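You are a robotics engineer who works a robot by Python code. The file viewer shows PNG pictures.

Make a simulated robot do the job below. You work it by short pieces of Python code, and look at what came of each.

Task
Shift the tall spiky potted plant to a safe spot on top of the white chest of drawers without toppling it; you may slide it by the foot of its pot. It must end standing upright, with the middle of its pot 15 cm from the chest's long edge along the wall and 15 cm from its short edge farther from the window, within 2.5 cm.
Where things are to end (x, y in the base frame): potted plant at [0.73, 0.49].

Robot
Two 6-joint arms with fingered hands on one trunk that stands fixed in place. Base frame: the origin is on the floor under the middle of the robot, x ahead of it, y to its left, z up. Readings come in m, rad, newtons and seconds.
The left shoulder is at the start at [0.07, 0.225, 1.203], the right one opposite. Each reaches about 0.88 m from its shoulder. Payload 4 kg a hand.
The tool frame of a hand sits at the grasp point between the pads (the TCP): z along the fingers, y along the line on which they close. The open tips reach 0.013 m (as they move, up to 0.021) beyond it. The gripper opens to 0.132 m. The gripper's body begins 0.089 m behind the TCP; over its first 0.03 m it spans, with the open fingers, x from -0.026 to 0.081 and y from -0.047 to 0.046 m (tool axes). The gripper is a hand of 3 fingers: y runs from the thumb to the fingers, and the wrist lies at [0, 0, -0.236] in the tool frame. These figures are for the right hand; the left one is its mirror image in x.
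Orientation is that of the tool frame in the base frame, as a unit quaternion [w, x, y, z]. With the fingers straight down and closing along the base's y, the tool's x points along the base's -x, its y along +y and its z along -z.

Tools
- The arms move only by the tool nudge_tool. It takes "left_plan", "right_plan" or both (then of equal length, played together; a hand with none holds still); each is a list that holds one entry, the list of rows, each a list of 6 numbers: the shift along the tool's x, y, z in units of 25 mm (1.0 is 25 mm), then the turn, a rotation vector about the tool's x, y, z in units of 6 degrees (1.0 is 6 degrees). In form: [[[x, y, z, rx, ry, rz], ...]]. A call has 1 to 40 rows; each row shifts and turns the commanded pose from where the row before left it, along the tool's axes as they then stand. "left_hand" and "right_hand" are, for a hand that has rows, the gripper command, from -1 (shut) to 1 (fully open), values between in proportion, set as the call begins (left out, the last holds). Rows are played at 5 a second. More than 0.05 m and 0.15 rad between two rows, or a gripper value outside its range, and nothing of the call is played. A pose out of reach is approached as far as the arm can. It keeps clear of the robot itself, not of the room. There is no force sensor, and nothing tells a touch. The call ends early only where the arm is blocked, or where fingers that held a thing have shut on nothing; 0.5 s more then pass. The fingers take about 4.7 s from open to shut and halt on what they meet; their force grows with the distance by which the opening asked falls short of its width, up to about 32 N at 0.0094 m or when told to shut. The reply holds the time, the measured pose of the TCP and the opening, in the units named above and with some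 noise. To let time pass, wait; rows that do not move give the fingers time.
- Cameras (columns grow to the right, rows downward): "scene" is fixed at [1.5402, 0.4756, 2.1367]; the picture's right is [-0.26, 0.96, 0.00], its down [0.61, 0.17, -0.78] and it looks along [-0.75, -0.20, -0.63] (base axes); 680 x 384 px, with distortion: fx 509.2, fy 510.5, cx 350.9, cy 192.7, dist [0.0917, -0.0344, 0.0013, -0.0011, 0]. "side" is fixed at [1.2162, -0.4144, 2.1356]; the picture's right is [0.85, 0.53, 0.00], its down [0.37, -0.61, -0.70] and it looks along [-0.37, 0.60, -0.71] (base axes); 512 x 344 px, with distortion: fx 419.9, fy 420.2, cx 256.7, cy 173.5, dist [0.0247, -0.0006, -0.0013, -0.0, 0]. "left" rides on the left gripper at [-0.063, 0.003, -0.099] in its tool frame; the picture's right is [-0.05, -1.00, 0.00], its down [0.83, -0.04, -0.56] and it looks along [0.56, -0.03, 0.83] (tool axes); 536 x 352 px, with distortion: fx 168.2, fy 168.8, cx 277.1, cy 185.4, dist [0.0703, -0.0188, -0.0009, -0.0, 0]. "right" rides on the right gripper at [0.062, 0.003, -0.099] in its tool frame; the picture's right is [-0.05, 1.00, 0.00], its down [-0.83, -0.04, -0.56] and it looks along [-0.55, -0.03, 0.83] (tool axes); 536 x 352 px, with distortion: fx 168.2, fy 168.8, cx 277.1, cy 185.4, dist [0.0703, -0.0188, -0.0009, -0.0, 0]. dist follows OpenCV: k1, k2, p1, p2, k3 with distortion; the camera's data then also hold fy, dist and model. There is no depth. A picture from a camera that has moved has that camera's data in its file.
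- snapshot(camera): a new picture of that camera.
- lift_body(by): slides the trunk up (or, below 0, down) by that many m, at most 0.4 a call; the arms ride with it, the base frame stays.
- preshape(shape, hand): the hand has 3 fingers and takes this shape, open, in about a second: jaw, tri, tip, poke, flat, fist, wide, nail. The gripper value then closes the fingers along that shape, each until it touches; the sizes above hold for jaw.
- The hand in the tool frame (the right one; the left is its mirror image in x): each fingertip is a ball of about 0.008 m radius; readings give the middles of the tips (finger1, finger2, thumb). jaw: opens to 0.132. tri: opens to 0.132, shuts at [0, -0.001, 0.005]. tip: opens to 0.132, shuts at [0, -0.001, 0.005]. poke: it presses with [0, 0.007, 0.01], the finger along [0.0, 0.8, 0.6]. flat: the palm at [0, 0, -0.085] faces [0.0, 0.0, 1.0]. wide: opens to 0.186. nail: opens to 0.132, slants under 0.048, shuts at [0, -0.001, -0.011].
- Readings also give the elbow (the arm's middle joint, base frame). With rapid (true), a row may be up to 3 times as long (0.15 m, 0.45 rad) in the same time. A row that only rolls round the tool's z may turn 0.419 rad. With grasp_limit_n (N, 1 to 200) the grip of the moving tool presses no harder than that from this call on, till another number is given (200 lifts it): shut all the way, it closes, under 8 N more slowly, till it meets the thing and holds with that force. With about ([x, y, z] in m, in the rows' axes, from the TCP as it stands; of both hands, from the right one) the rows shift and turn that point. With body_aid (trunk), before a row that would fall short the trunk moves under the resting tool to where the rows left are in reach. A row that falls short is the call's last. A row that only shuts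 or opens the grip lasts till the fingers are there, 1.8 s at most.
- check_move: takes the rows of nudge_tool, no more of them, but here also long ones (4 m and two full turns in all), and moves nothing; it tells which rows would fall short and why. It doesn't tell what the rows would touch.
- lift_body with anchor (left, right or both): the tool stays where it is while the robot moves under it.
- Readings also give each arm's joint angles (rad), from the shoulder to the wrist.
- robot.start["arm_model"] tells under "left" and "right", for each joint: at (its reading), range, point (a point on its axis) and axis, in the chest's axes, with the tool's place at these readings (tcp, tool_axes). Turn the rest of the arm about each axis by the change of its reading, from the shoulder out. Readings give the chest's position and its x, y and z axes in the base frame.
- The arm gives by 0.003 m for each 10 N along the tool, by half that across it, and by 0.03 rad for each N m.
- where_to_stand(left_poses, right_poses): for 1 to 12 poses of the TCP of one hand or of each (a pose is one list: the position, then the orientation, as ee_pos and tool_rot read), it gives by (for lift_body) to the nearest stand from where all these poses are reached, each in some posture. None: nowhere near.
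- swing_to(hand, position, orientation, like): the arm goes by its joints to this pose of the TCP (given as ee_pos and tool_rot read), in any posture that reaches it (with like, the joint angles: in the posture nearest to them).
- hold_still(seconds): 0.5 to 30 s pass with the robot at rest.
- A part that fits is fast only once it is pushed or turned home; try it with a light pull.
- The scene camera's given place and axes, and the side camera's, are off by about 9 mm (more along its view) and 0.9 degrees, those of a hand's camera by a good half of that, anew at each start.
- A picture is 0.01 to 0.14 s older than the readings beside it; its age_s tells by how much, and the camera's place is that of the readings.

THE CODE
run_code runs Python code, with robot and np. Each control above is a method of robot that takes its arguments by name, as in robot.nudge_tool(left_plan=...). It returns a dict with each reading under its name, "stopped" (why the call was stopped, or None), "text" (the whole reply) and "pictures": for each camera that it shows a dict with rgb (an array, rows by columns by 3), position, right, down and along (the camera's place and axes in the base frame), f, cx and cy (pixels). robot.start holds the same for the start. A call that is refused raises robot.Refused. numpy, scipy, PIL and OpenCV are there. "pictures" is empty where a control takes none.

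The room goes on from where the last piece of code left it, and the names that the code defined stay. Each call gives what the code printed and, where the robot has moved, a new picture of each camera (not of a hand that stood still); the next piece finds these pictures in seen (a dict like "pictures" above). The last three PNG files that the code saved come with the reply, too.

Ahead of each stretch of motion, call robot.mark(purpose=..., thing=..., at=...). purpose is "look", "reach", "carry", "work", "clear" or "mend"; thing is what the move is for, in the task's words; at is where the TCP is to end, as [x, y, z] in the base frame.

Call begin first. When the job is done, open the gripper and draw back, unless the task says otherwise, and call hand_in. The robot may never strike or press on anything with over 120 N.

Request:
begin()

```text
The code runs in /workdir/runs/start0.
t: 0.0
left_ee_pos: [0.5499, 0.2256, 1.3822]
left_tool_rot: [-0.001, 0.001, 1.0, 0.0]
left_grip_width: 0.1317
left_shape: jaw
left_fingertips: [[-0.0119, 0.0733, 0.0045], [0.0128, 0.0738, 0.005], [0.0004, -0.0747, 0.0044]]
left_joint angles: [2.693, 0.0, 0.0, 0.737, 0.0, -1.941, 1.571]
left_elbow: [0.237, 0.2252, 1.4802]
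right_ee_pos: [0.5473, -0.2248, 1.2413]
right_tool_rot: [0.0, 0.0, 1.0, 0.0]
right_grip_width: 0.1318
right_shape: jaw
right_fingertips: [[0.012, 0.0745, 0.0044], [-0.0114, 0.0738, 0.0048], [0.0005, -0.0749, 0.0037]]
right_joint angles: [2.82, 0.0, 0.0, 1.381, 0.0, -1.422, -1.571]
right_elbow: [0.199, -0.2242, 1.4991]
trunk travel left (down, up): [-0.736, 0.104]
chest position: [0.0239, -0.0007, 1.202]
chest axes: [[0.9998, 0.0, -0.0191], [0.0, 1.0, 0.0], [0.0191, 0.0, 0.9998]]
at 0 s; pictures: scene, right, left, side
```

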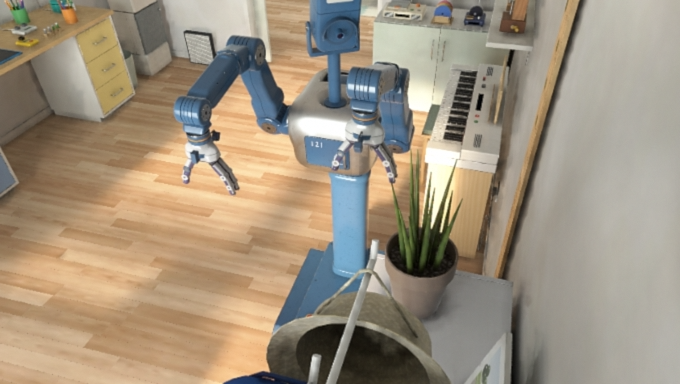

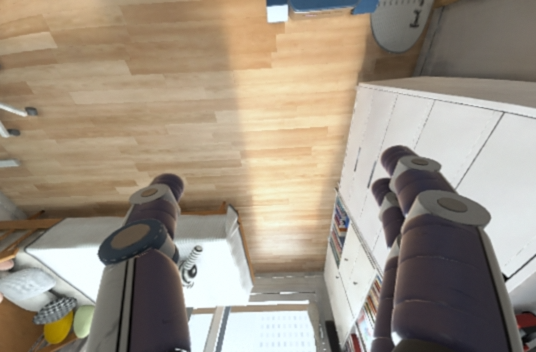

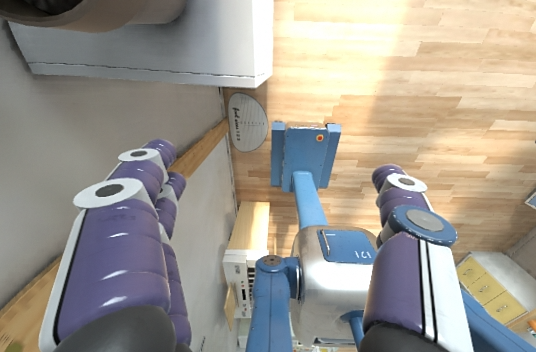

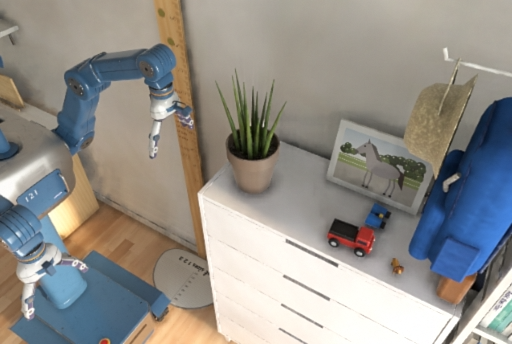

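```python
from PIL import Image
import cv2
S=robot.start
print(S.keys())
print(S['arm_model'])
for k,p in S['pictures'].items():
    print(k,{a:b for a,b in p.items() if a!='rgb'})
def up(p,name,box=None,s=3):
    im=Image.fromarray(np.asarray(p['rgb']).astype('uint8'))
    if box: im=im.crop(box)
    im.resize((im.width*s,im.height*s),Image.BICUBIC).save(name)
P=S['pictures']
up(P['scene'],'a.png',(330,130,550,384),5)
up(P['side'],'b.png',(180,50,380,250),6)
up(P['left'],'c.png',None,3)
```

```text
dict_keys(['stopped', 'text', 't', 'left_ee_pos', 'left_tool_rot', 'left_grip_width', 'left_shape', 'left_fingertips', 'left_joint angles', 'left_elbow', 'right_ee_pos', 'right_tool_rot', 'right_grip_width', 'right_shape', 'right_fingertips', 'right_joint angles', 'right_elbow', 'trunk travel left (down, up)', 'chest position', 'chest axes', 'pictures', 'arm_model'])
{'left': {'at': [2.69287, 0.00017, 0.0, 0.73618, 0.0, -1.94011, 1.5708], 'range': [[-1.15192, 2.96706], [-0.40143, 2.56563], [0.0, 0.0], [0.03491, 2.51327], [-2.86234, 2.86234], [-2.00713, 2.00713], [-3.00197, 3.00197]], 'point': [[0.0469, 0.155, 0.0013], [0.0469, 0.225, 0.0013], [0.0873, 0.225, 0.0893], [0.2086, 0.225, 0.2821], [0.2901, 0.225, 0.3497], [0.4885, 0.225, 0.4347], [0.4905, 0.225, 0.3798]], 'axis': [[0.0, -1.0, 0.0], [-0.9091, 0.0, 0.4165], [0.0, 0.0, 0.0], [0.0, 1.0, -0.0001], [-0.9191, -0.0001, -0.394], [0.0001, -1.0, 0.0], [-0.0357, 0.0, 0.9994]], 'slides': [False, False, False, False, False, False, False], 'tcp': [0.4969, 0.225, 0.1986], 'tool_axes': [[-0.9994, 0.0, -0.0357], [0.0, 1.0, 0.0], [0.0357, 0.0, -0.9994]]}, 'right': {'at': [2.8201, 0.0, 0.0, 1.3809, 0.00017, -1.42192, -1.5708], 'range': [[-1.15192, 2.96706], [-0.40143, 2.56563], [0.0, 0.0], [0.03491, 2.51327], [-2.86234, 2.86234], [-2.00713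, 2.00713], [-3.00197, 3.00197]], 'point': [[0.0469, -0.155, 0.0013], [0.0469, -0.225, 0.0013], [0.0758, -0.225, 0.0937], [0.1716, -0.225, 0.3003], [0.2759, -0.225, 0.3187], [0.4904, -0.225, 0.2945], [0.4924, -0.225, 0.2395]], 'axis': [[0.0, -1.0, 0.0], [0.9546, 0.0, -0.2978], [0.0, 0.0, 0.0], [0.0, 1.0, 0.0], [0.9937, 0.0, -0.1123], [0.0, -1.0, -0.0002], [0.0364, 0.0002, -0.9993]], 'slides': [False, False, False, False, False, False, False], 'tcp': [0.499, -0.225, 0.0583], 'tool_axes': [[-0.9993, 0.0001, -0.0364], [0.0001, 1.0, 0.0002], [0.0364, 0.0002, -0.9993]]}}
scene {'position': array([1.5402, 0.4756, 2.1367]), 'right': array([-0.2629,  0.9648,  0.    ]), 'down': array([ 0.6073,  0.1655, -0.777 ]), 'along': array([-0.7497, -0.2043, -0.6295]), 'f': 509.2, 'cx': 350.9, 'cy': 192.7, 'fy': 510.5, 'dist': array([ 0.0917, -0.0344,  0.0013, -0.0011,  0.    ]), 'model': 'radial', 'age_s': 0.075}
right {'position': array([ 0.4839, -0.2212,  1.34  ]), 'right': array([5.300e-02, 9.985e-01, 8.000e-04]), 'down': array([ 0.8316, -0.0447,  0.5537]), 'along': array([ 0.5529, -0.0286, -0.8327]), 'f': 168.2, 'cx': 277.1, 'cy': 185.4, 'fy': 168.8, 'dist': array([ 0.0703, -0.0188, -0.0009, -0.    ,  0.    ]), 'model': 'radial', 'age_s': 0.053}
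left {'position': array([0.614 , 0.2288, 1.4812]), 'right': array([ 5.190e-02, -9.987e-01,  9.000e-04]), 'down': array([-0.8286, -0.0426,  0.5582]), 'along': array([-0.5575, -0.0298, -0.8297]), 'f': 168.2, 'cx': 277.1, 'cy': 185.4, 'fy': 168.8, 'dist': array([ 0.0703, -0.0188, -0.0009, -0.    ,  0.    ]), 'model': 'radial', 'age_s': 0.037}
side {'position': array([ 1.2162, -0.4144,  2.1356]), 'right': array([0.8511, 0.525 , 0.    ]), 'down': array([ 0.3736, -0.6058, -0.7025]), 'along': array([-0.3688,  0.5979, -0.7117]), 'f': 419.9, 'cx': 256.7, 'cy': 173.5, 'fy': 420.2, 'dist': array([ 0.0247, -0.0006, -0.0013, -0.    ,  0.    ]), 'model': 'radial', 'age_s': 0.095}
at 0 s; pictures: a.png, b.png, c.png
```

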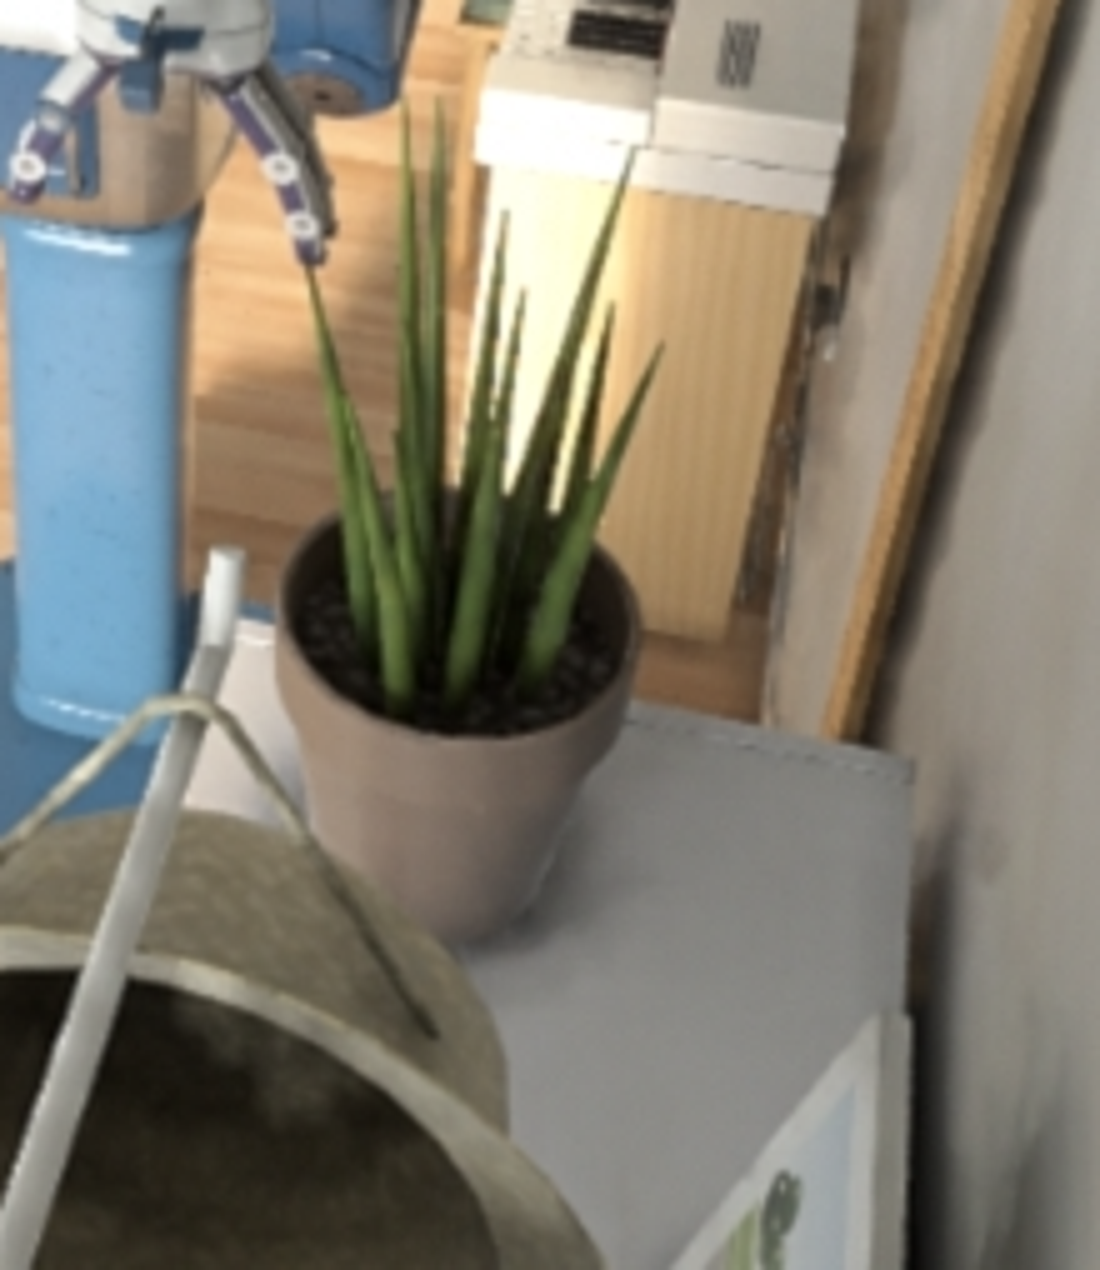

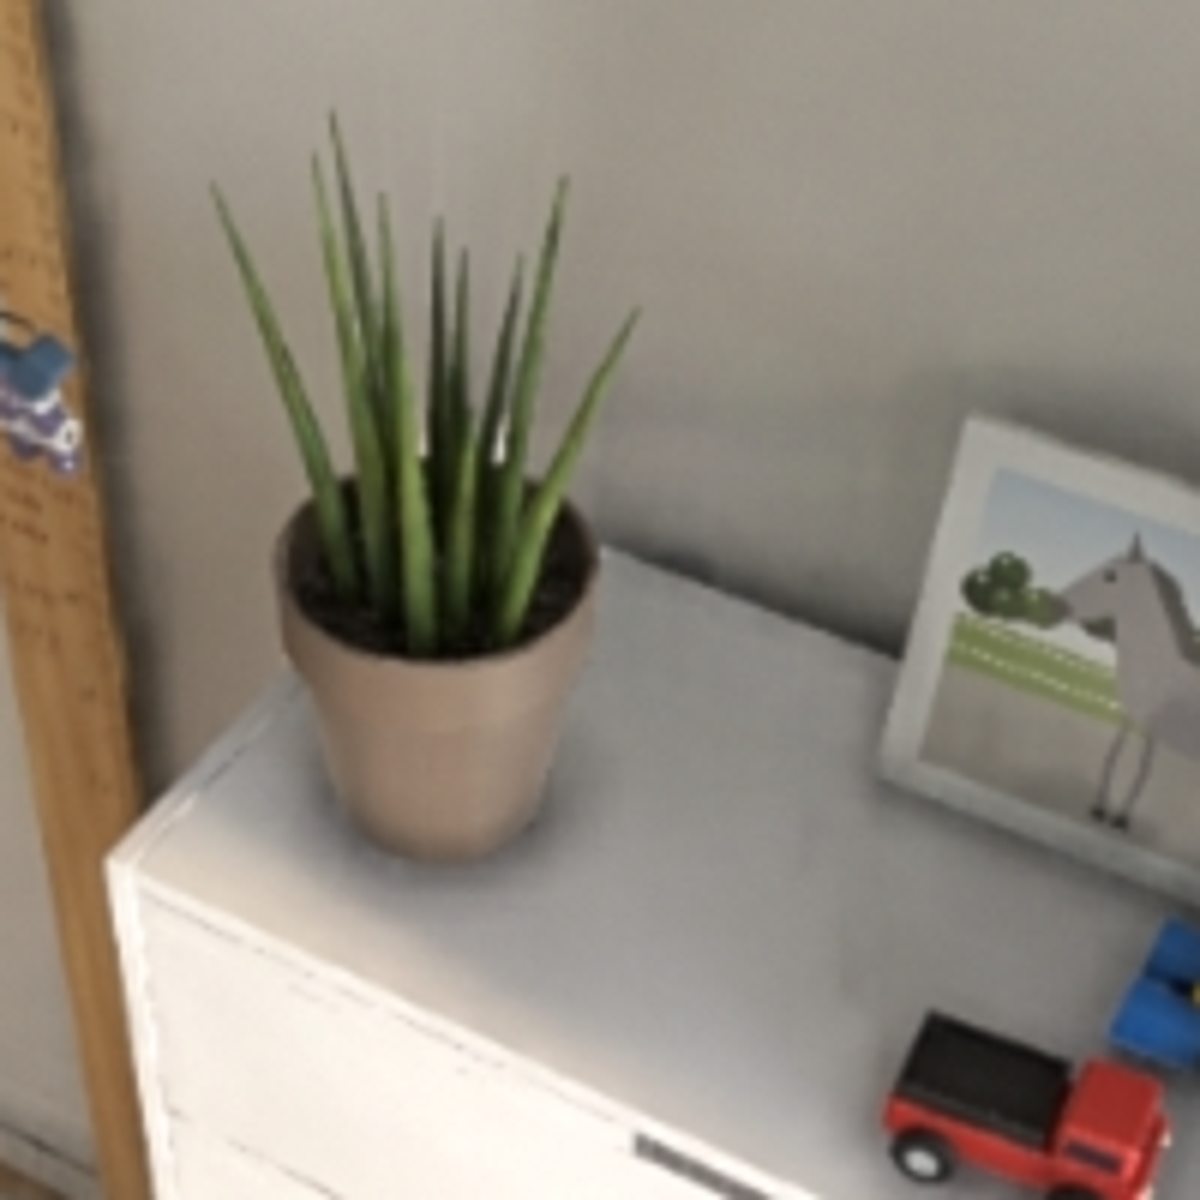

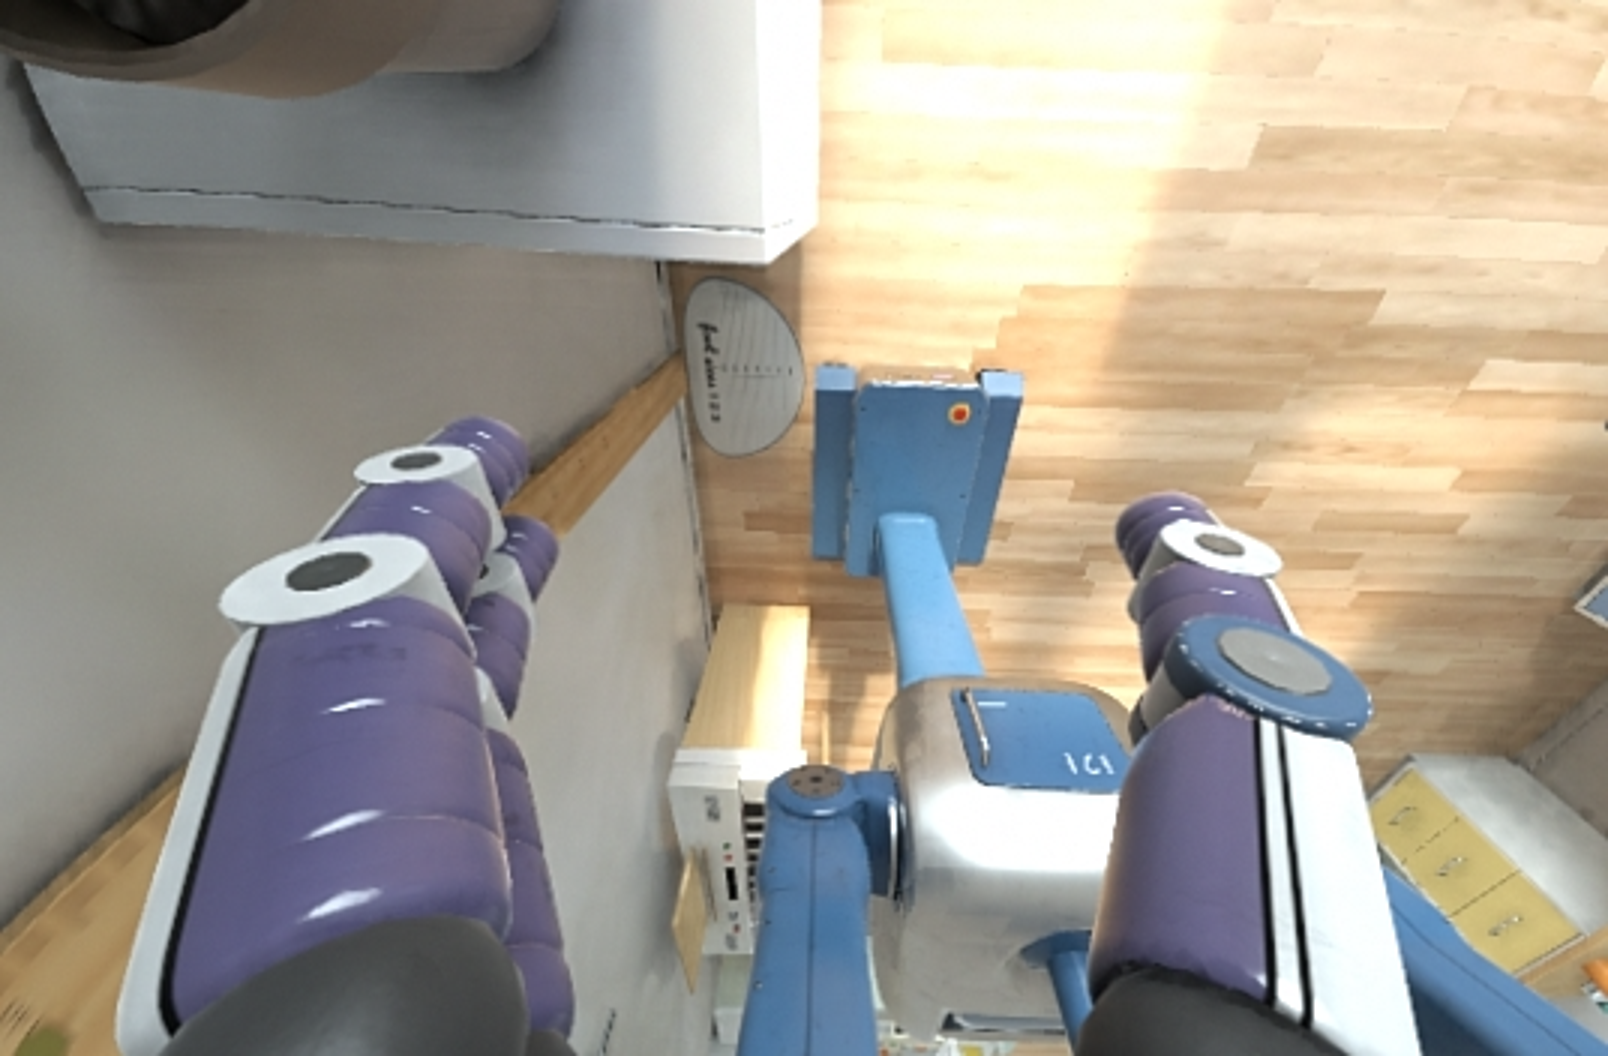

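```python
from scipy.optimize import least_squares
from scipy.spatial.transform import Rotation as Rot
def Kd(p): return np.array([[p['f'],0,p['cx']],[0,p['fy'],p['cy']],[0,0,1.]]),np.array(p['dist'],float)
def Rm(p):
    R=np.array([p['right'],p['down'],p['along']],float)
    u,s,vt=np.linalg.svd(R); return u@vt
def ray(p,uv):
    K,d=Kd(p)
    n=cv2.undistortPointsIter(np.array([[uv]],float),K,d,None,None,(3,50,1e-9))[0,0]
    r=Rm(p).T@np.array([n[0],n[1],1]); return np.array(p['position']),r/np.linalg.norm(r)
def proj(p,X):
    K,d=Kd(p); X=np.atleast_2d(np.array(X,float))
    Xc=(X-p['position'])@Rm(p).T
    return cv2.projectPoints(Xc,np.zeros(3),np.zeros(3),K,d)[0][:,0]
def tri(obs):
    A=np.zeros((3,3));b=np.zeros(3);rs=[ray(p,uv) for p,uv in obs]
    for o,r in rs:
        M=np.eye(3)-np.outer(r,r);A+=M;b+=M@o
    X=np.linalg.solve(A,b)
    return X,[np.linalg.norm(np.cross(X-o,r)) for o,r in rs]
def onz(p,uv,z):
    o,r=ray(p,uv); return o+r*(z-o[2])/r[2]
sc=lambda x,y:(330+(x+.5)/5-.5,130+(y+.5)/5-.5)
sd=lambda x,y:(180+(x+.5)/6-.5,50+(y+.5)/6-.5)
lf=lambda x,y:((x+.5)/3-.5,(y+.5)/3-.5)
np.set_printoptions(precision=4,suppress=True)
print('front',tri([(P['left'],lf(767,263)),(P['side'],sd(107,857))]))
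print('back',tri([(P['left'],lf(100,222)),(P['scene'],sc(913,760))]))
print('rim c',tri([(P['side'],sd(437,563)),(P['scene'],sc(458,614))]))
print('leaf',tri([(P['side'],sd(638,308)),(P['scene'],sc(662,343))]))
print('leaf',tri([(P['side'],sd(333,110)),(P['scene'],sc(440,92))]))
print('leaf',tri([(P['side'],sd(213,183)),(P['scene'],sc(405,92))]))
for z in (0.9,0.95,1.0,1.05):
    print(z,onz(P['left'],lf(767,263),z),onz(P['left'],lf(100,222),z),onz(P['side'],sd(107,857),z),onz(P['scene'],sc(913,760),z))
for h in('left','right'):
    R=Rot.from_quat(np.roll(S[h+'_tool_rot'],-1))
    T=np.array(S[h+'_ee_pos'])+R.apply(S[h+'_fingertips'])
    print(h,proj(P['scene'],T),proj(P['side'],T))
up(P['side'],'b.png',None,3)
up(P['scene'],'a.png',None,2)
up(P['right'],'c.png',None,3)
```

```text
front (array([0.5812, 0.2618, 1.1294]), [np.float64(0.005755373047583664), np.float64(0.005755373047583653)])
back (array([0.5781, 0.6423, 1.1251]), [np.float64(0.001969559848833204), np.float64(0.0019695598488330963)])
rim c (array([0.6892, 0.4129, 1.277 ]), [np.float64(0.002061616135240708), np.float64(0.0020616161352405567)])
leaf (array([0.7512, 0.472 , 1.4632]), [np.float64(0.03665141366320166), np.float64(0.03665141366320166)])
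leaf (array([0.6611, 0.3785, 1.5475]), [np.float64(0.0004239699174970855), np.float64(0.0004239699174970627)])
leaf (array([0.6081, 0.3569, 1.5069]), [np.float64(0.0015966150145382398), np.float64(0.0015966150145384284)])
0.9 [0.5666 0.29   0.9   ] [0.5575 0.8996 0.9   ] [0.4315 0.4109 0.9   ] [0.3612 0.6808 0.9   ]
0.95 [0.5707 0.2848 0.95  ] [0.5623 0.8419 0.95  ] [0.4632 0.3775 0.95  ] [0.4089 0.6725 0.95  ]
1.0 [0.5747 0.2795 1.    ] [0.5672 0.7842 1.    ] [0.495  0.3441 1.    ] [0.4565 0.6642 1.    ]
1.05 [0.5788 0.2742 1.05  ] [0.5721 0.7265 1.05  ] [0.5267 0.3107 1.05  ] [0.5042 0.6559 1.05  ]
left [[386.2989 178.9486]
 [388.6048 173.278 ]
 [330.0115 166.5774]] [[193.1813 123.2653]
 [186.5148 120.4587]
 [155.3059 151.2695]]
right [[230.7372 187.5146]
 [226.8083 192.6236]
 [180.3425 181.1823]] [[ 79.3091 260.7366]
 [ 85.7843 265.293 ]
 [ 30.6199 311.4954]]
at 0 s; pictures: b.png, a.png, c.png
```

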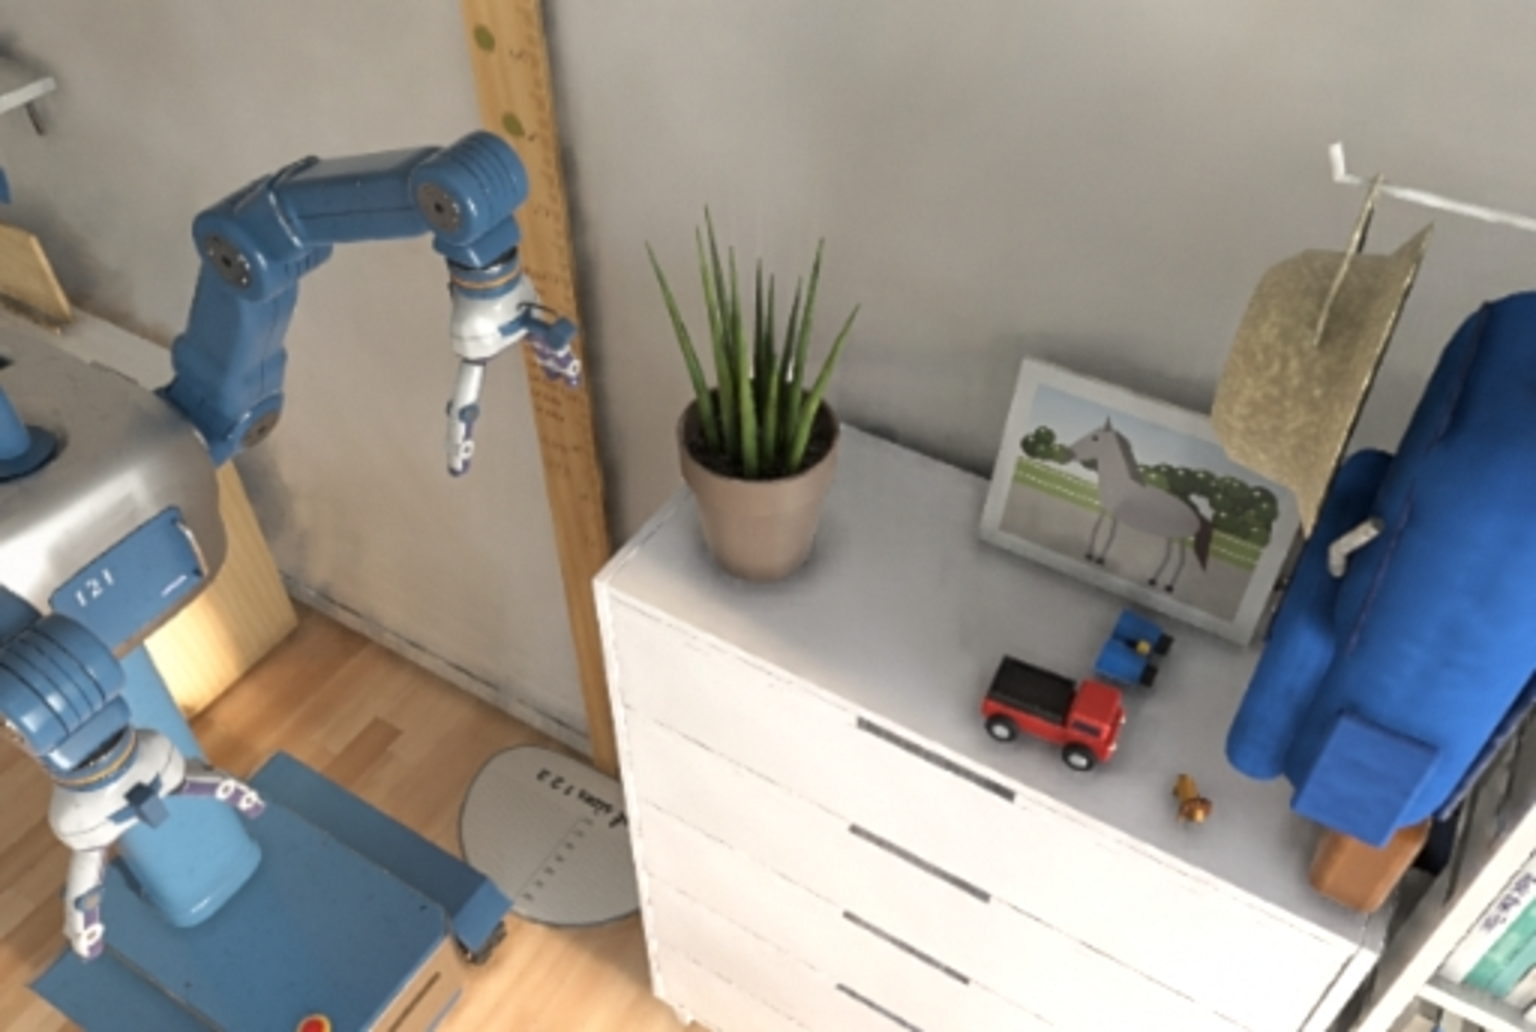

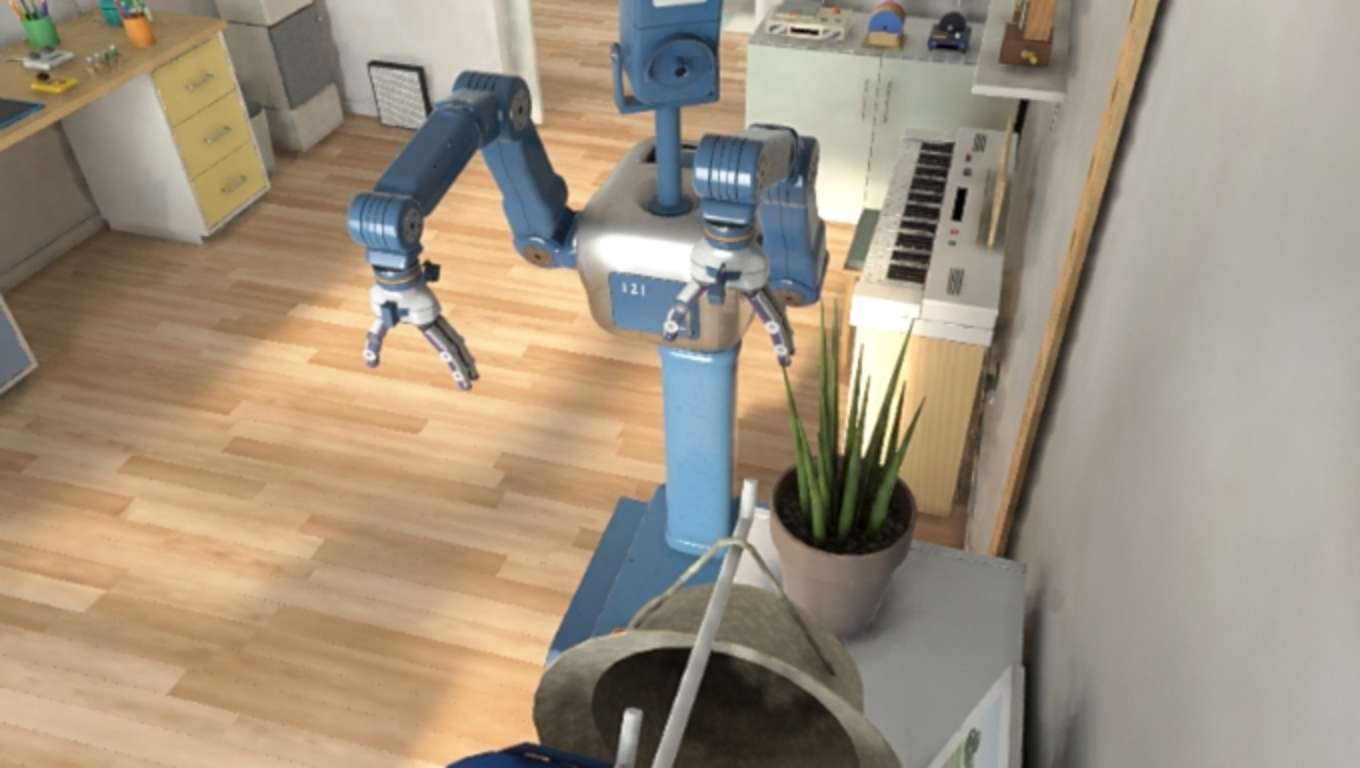

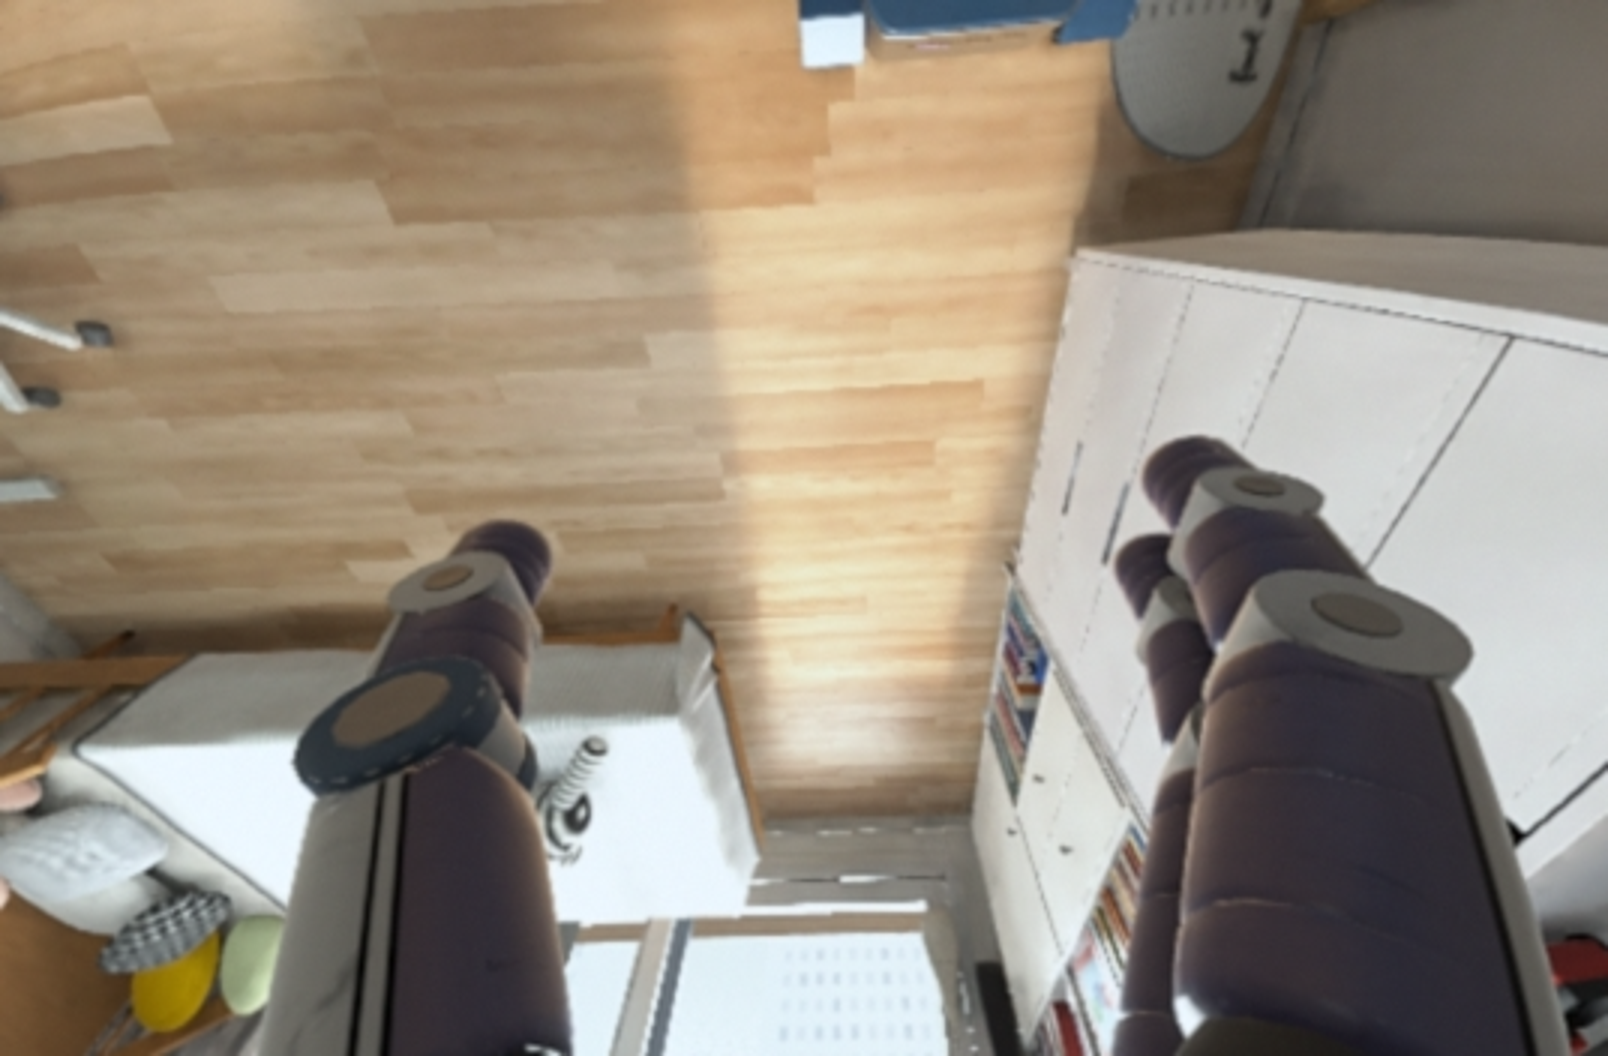

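```python
def avg(cam,n=5):
    ps=[robot.snapshot(camera=cam)['pictures'][cam] for i in range(n)]
    p=dict(ps[-1]); p['rgb']=np.mean([q['rgb'] for q in ps],0).astype('uint8')
    for k in('position','right','down','along'): p[k]=np.mean([q[k] for q in ps],0)
    return p
A={c:avg(c) for c in('scene','side','left')}
from PIL import ImageDraw
def crop(p,box,s,pts=None,r=3):
    im=Image.fromarray(np.asarray(p['rgb']).astype('uint8')).crop(box)
    im=im.resize((im.width*s,im.height*s),Image.BICUBIC)
    if pts is not None:
        d=ImageDraw.Draw(im)
        for u,v in pts:
            x=(u-box[0]+.5)*s-.5;y=(v-box[1]+.5)*s-.5
            d.ellipse((x-r,y-r,x+r,y+r),fill=(255,0,0))
    return im
tips={}
for h in('left','right'):
    R=Rot.from_quat(np.roll(S[h+'_tool_rot'],-1))
    tips[h]=np.array(S[h+'_ee_pos'])+R.apply(S[h+'_fingertips'])
W=Image.new('RGB',(1600,1400))
boxes=[('scene','left',(322,125,402,195)),('scene','right',(170,135,250,205)),('side','left',(130,95,210,165)),('side','right',(15,252,95,322))]
for i,(c,h,b) in enumerate(boxes):
    W.paste(crop(A[c],b,10,proj(A[c],tips[h])),((i%2)*800,(i//2)*700))
W.save('a.png')
crop(A['scene'],(370,215,480,335),10).save('b.png')
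crop(A['side'],(190,115,300,215),10).save('c.png')
```

```text
at 0 s; pictures: a.png, b.png, c.png
```

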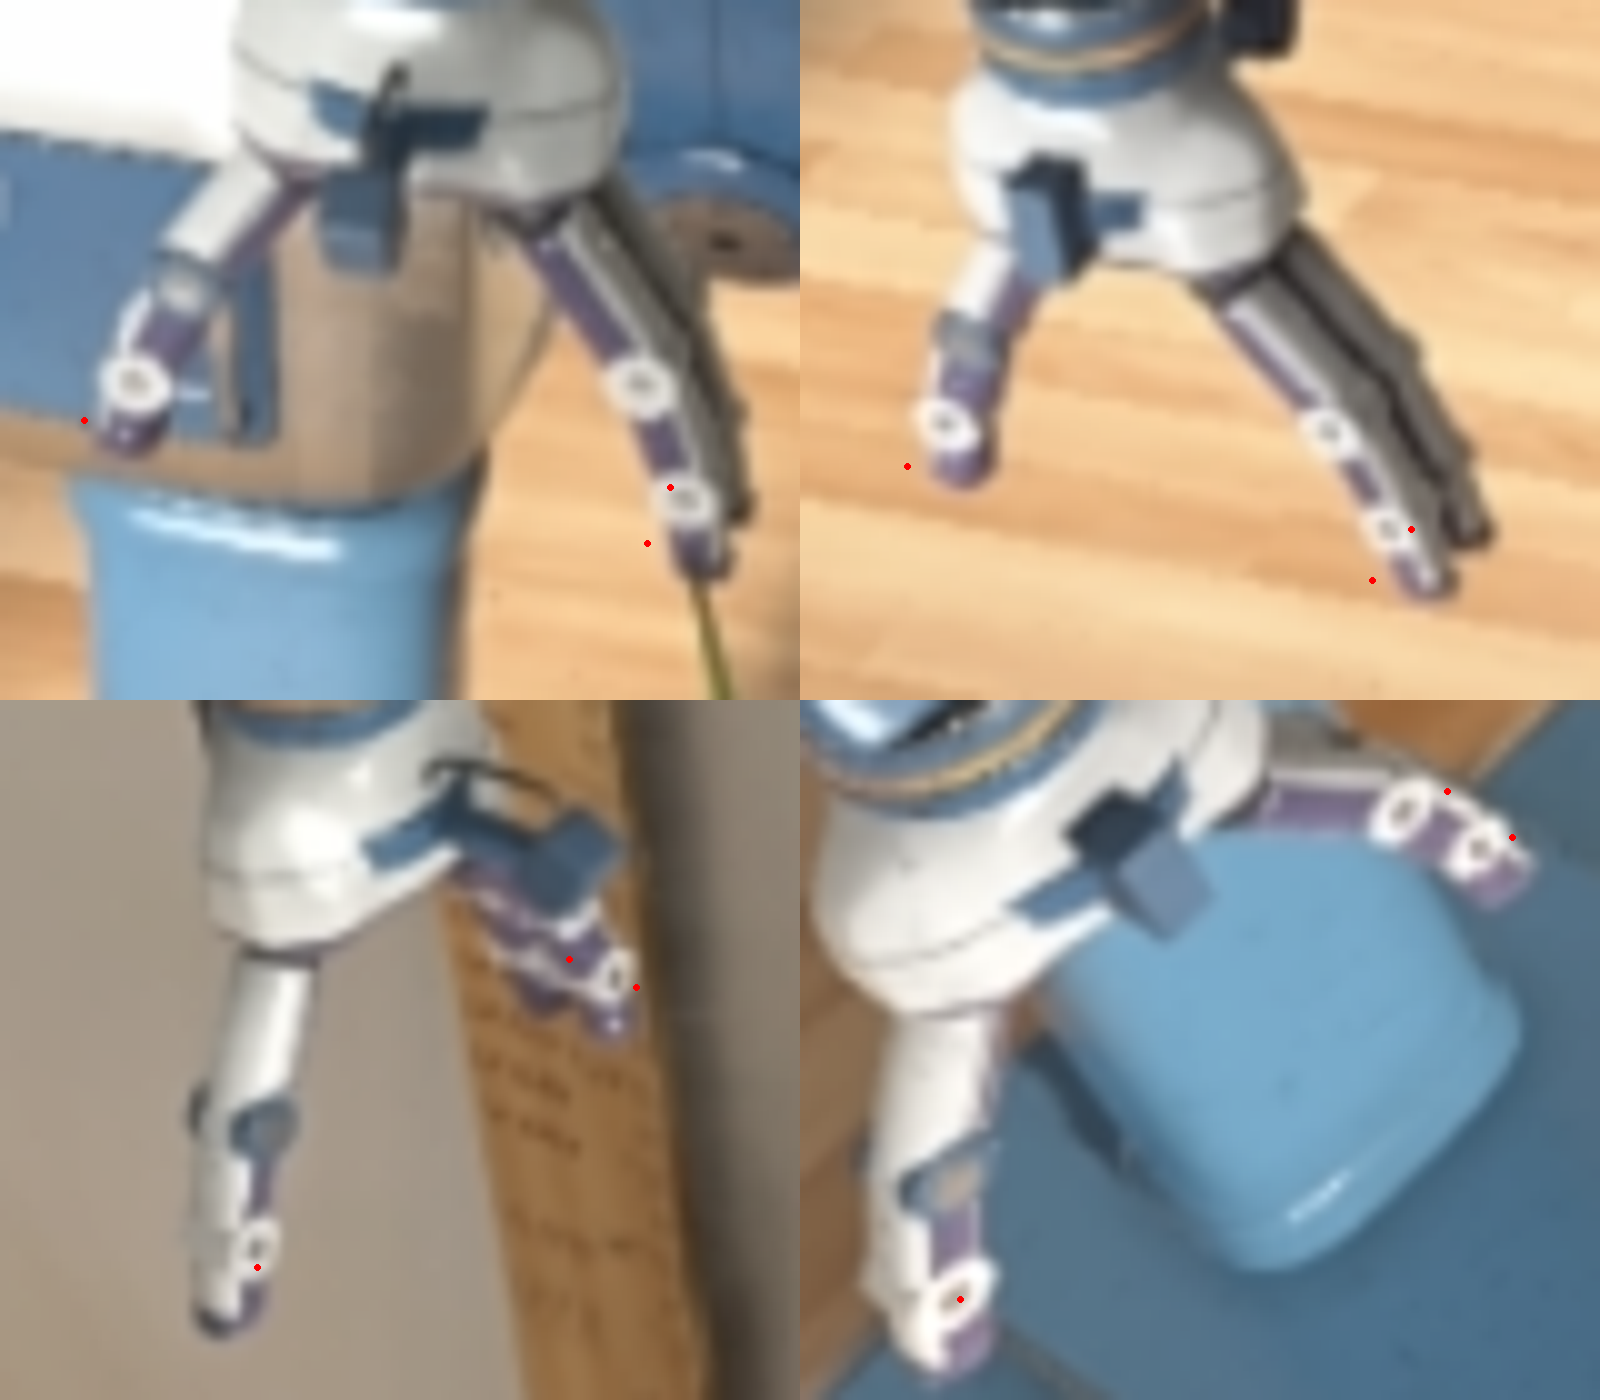

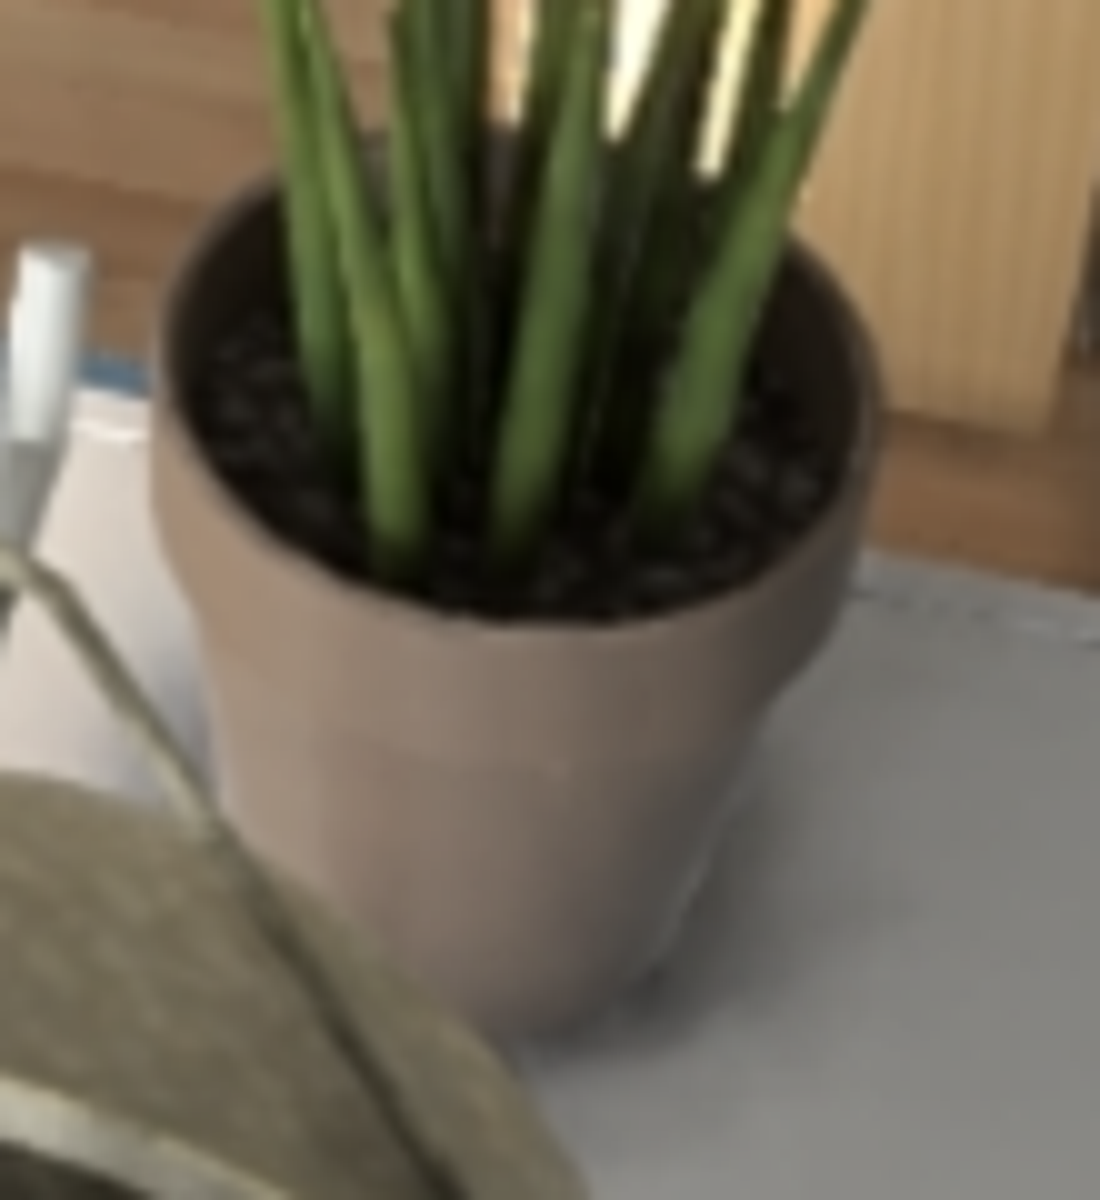

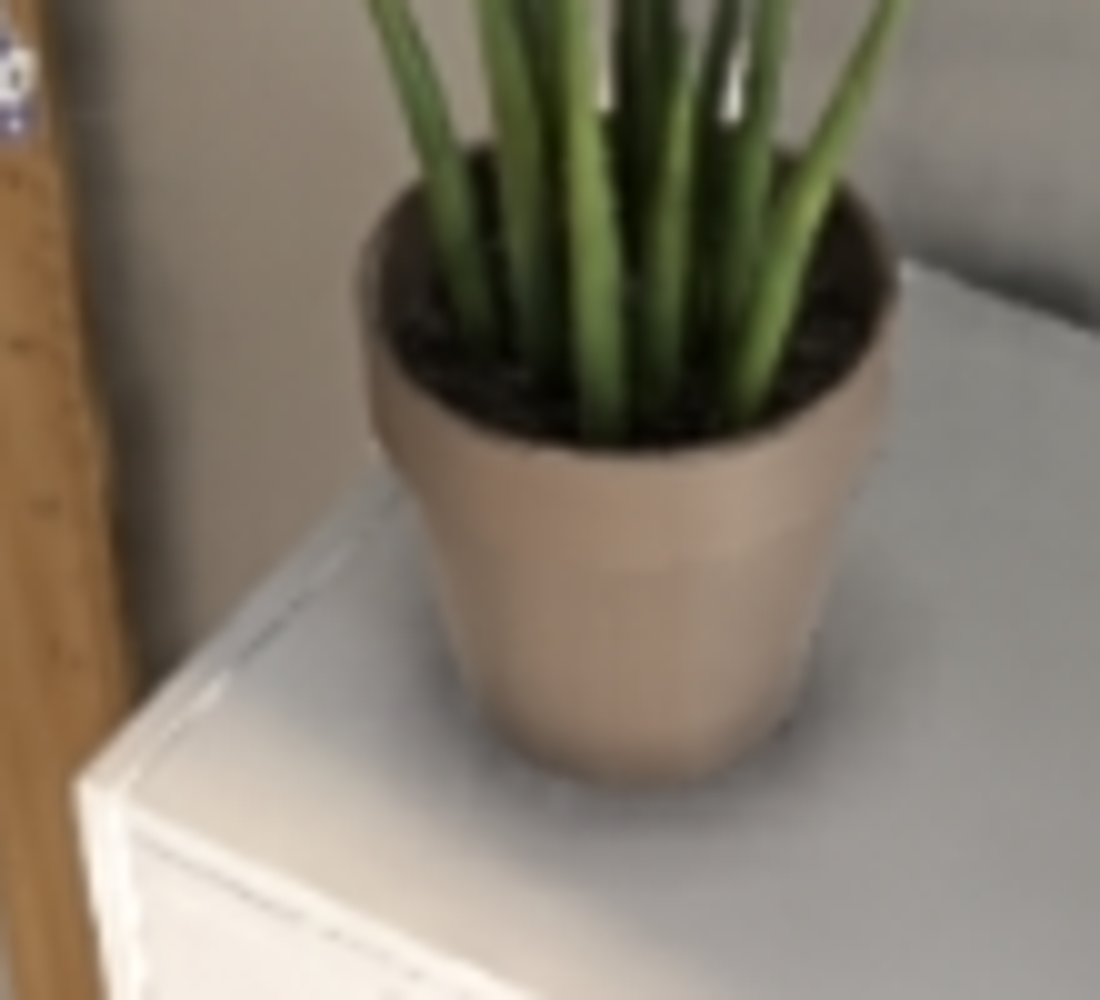

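```python
def cv(b,s): return lambda x,y:(b[0]+(x+.5)/s-.5,b[1]+(y+.5)/s-.5)
q=[cv(b[2],10) for b in boxes]; B=cv((370,215),10); C=cv((190,115),10)
tipobs=[('scene',tips['left'][0],q[0](700,550)),('scene',tips['left'][1],q[0](724,497)),('scene',tips['left'][2],q[0](133,427)),
('scene',tips['right'][0],q[1](665,523)),('scene',tips['right'][1],q[1](625,575)),('scene',tips['right'][2],q[1](162,461)),
('side',tips['left'][0],q[2](612,314)),('side',tips['left'][1],q[2](545,287)),('side',tips['left'][2],q[2](232,605)),
('side',tips['right'][1],q[3](700,177)),('side',tips['right'][2],q[3](150,645))]
def adj(p,d):
    p=dict(p);R=Rot.from_rotvec(d[:3]).as_matrix()@Rm(p)
    p['position']=np.array(p['position'])+Rm(p).T@d[3:6]; p['right'],p['down'],p['along']=R; return p
near=[('left',lf(767,263)),('left',lf(100,222)),('side',C(77,778)),('side',C(390,465)),('scene',sc(913,760)),('scene',B(80,388)),('scene',B(870,548))]
front=[('left',lf(767,263)),('left',lf(757,5)),('side',C(77,778)),('side',lf(1378,955))]
back=[('left',lf(100,222)),('left',lf(25,68)),('side',C(910,258)),('side',C(1100,337)),('scene',sc(913,760)),('scene',sc(908,1000))]
rim=[('scene',B(*a)) for a in[(152,370),(185,260),(270,175),(380,130),(800,235),(860,320),(885,410),(560,642)]]+[('side',C(*a)) for a in[(355,285),(385,215),(420,180),(850,182),(890,235),(902,280),(630,468)]]+[('left',lf(*a)) for a in[(3,52),(130,82),(200,68),(260,25)]]
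bot=[('side',C(*a)) for a in[(650,792),(560,772),(500,725),(740,765),(790,710)]]+[('scene',B(*a)) for a in[(540,1040),(620,1000),(660,950)]]+[('left',lf(*a)) for a in[(557,10),(540,50),(500,70)]]
def res(v):
    cams={c:adj(P[c],v[6*i:6*i+6]) for i,c in enumerate(('scene','side','left'))}
    x0,yf,yb,zt,yaw,px,py,zr,rr,rb=v[18:]
    r=[]
    for i,k in enumerate((1,1,.6)):
        r+=list(v[6*i:6*i+3]/(.01*k))+list(v[6*i+3:6*i+6]/(np.array([.006,.006,.012])*k))
    for c,X,uv in tipobs: r+=list((proj(cams[c],X)[0]-uv)/.6)
    ex=np.array([np.cos(yaw),np.sin(yaw),0]);ey=np.array([-np.sin(yaw),np.cos(yaw),0])
    for c,uv in near: r.append((onz(cams[c],uv,zt)-[x0,yb,zt])@ex/.002)
    for c,uv in front: r.append((onz(cams[c],uv,zt)-[x0,yf,zt])@ey/.002)
    for c,uv in back: r.append((onz(cams[c],uv,zt)-[x0,yb,zt])@ey/.002)
    for c,uv in rim: r.append((np.linalg.norm(onz(cams[c],uv,zr)[:2]-[px,py])-rr)/.002)
    for c,uv in bot: r.append((np.linalg.norm(onz(cams[c],uv,zt)[:2]-[px,py])-rb)/.003)
    return np.array(r)
f=least_squares(res,np.r_[np.zeros(18),.58,.26,.64,1.127,0,.685,.4,1.277,.08,.055],loss='soft_l1',x_scale=.01)
print(f.x[:18].reshape(3,6));print(f.x[18:]);print(np.round(f.fun,1))
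print(np.sqrt(np.diag(np.linalg.inv(f.jac.T@f.jac)))[18:])
D={c:f.x[6*i:6*i+6] for i,c in enumerate(('scene','side','left'))}
cs=adj(P['side'],D['side']);zt=f.x[21]
print('frame',onz(cs,lf(978,540),zt),onz(cs,lf(1245,648),zt),'truck',onz(cs,lf(990,740),zt))
```

```text
[[ 0.0007  0.0094  0.0065 -0.0007 -0.0022  0.0026]
 [-0.0006 -0.0032 -0.0079  0.0027 -0.0059 -0.0033]
 [ 0.0002  0.0054 -0.0025 -0.0003  0.0018  0.0057]]
[ 0.5789  0.2672  0.63    1.1323 -0.0008  0.7066  0.4033  1.3023  0.0819
  0.0548]
[ 0.1  0.9  0.6 -0.1 -0.4  0.2 -0.1 -0.3 -0.8  0.5 -1.  -0.3  0.   0.9
 -0.4 -0.1  0.5  0.8 -0.   0.3 -0.1 -0.4  0.6 -0.5 -0.2  0.6 -0.2  0.4
  0.1 -0.2 -0.1  0.4 -0.1  0.3  0.4 -0.8 -0.3 -0.2 -0.1 -0.1  1.3 -0.7
 -0.8  1.6  0.3 -0.1 -0.7 -0.4  0.3  0.2 -0.2 -0.  -0.2  0.7 -0.7 -0.5
  0.8  0.6 -0.4 -0.3  0.1  0.2 -0.3  0.  -0.1  1.   0.3 -0.1 -0.1 -0.1
 -0.1  0.1 -0.   0.3 -0.2 -0.9  0.3 -0.7 -1.   0.1 -0.3  0.8  0.2 -0.3
 -0.1  0.5  0.3]
[0.0031 0.0022 0.0027 0.0031 0.0047 0.002  0.0014 0.0023 0.0007 0.0014]
frame [0.9091 0.5339 1.1323] [1.206  0.5341 1.1323] truck [1.0306 0.2964 1.1323]
at 0 s; pictures: none, as the robot has not moved
```

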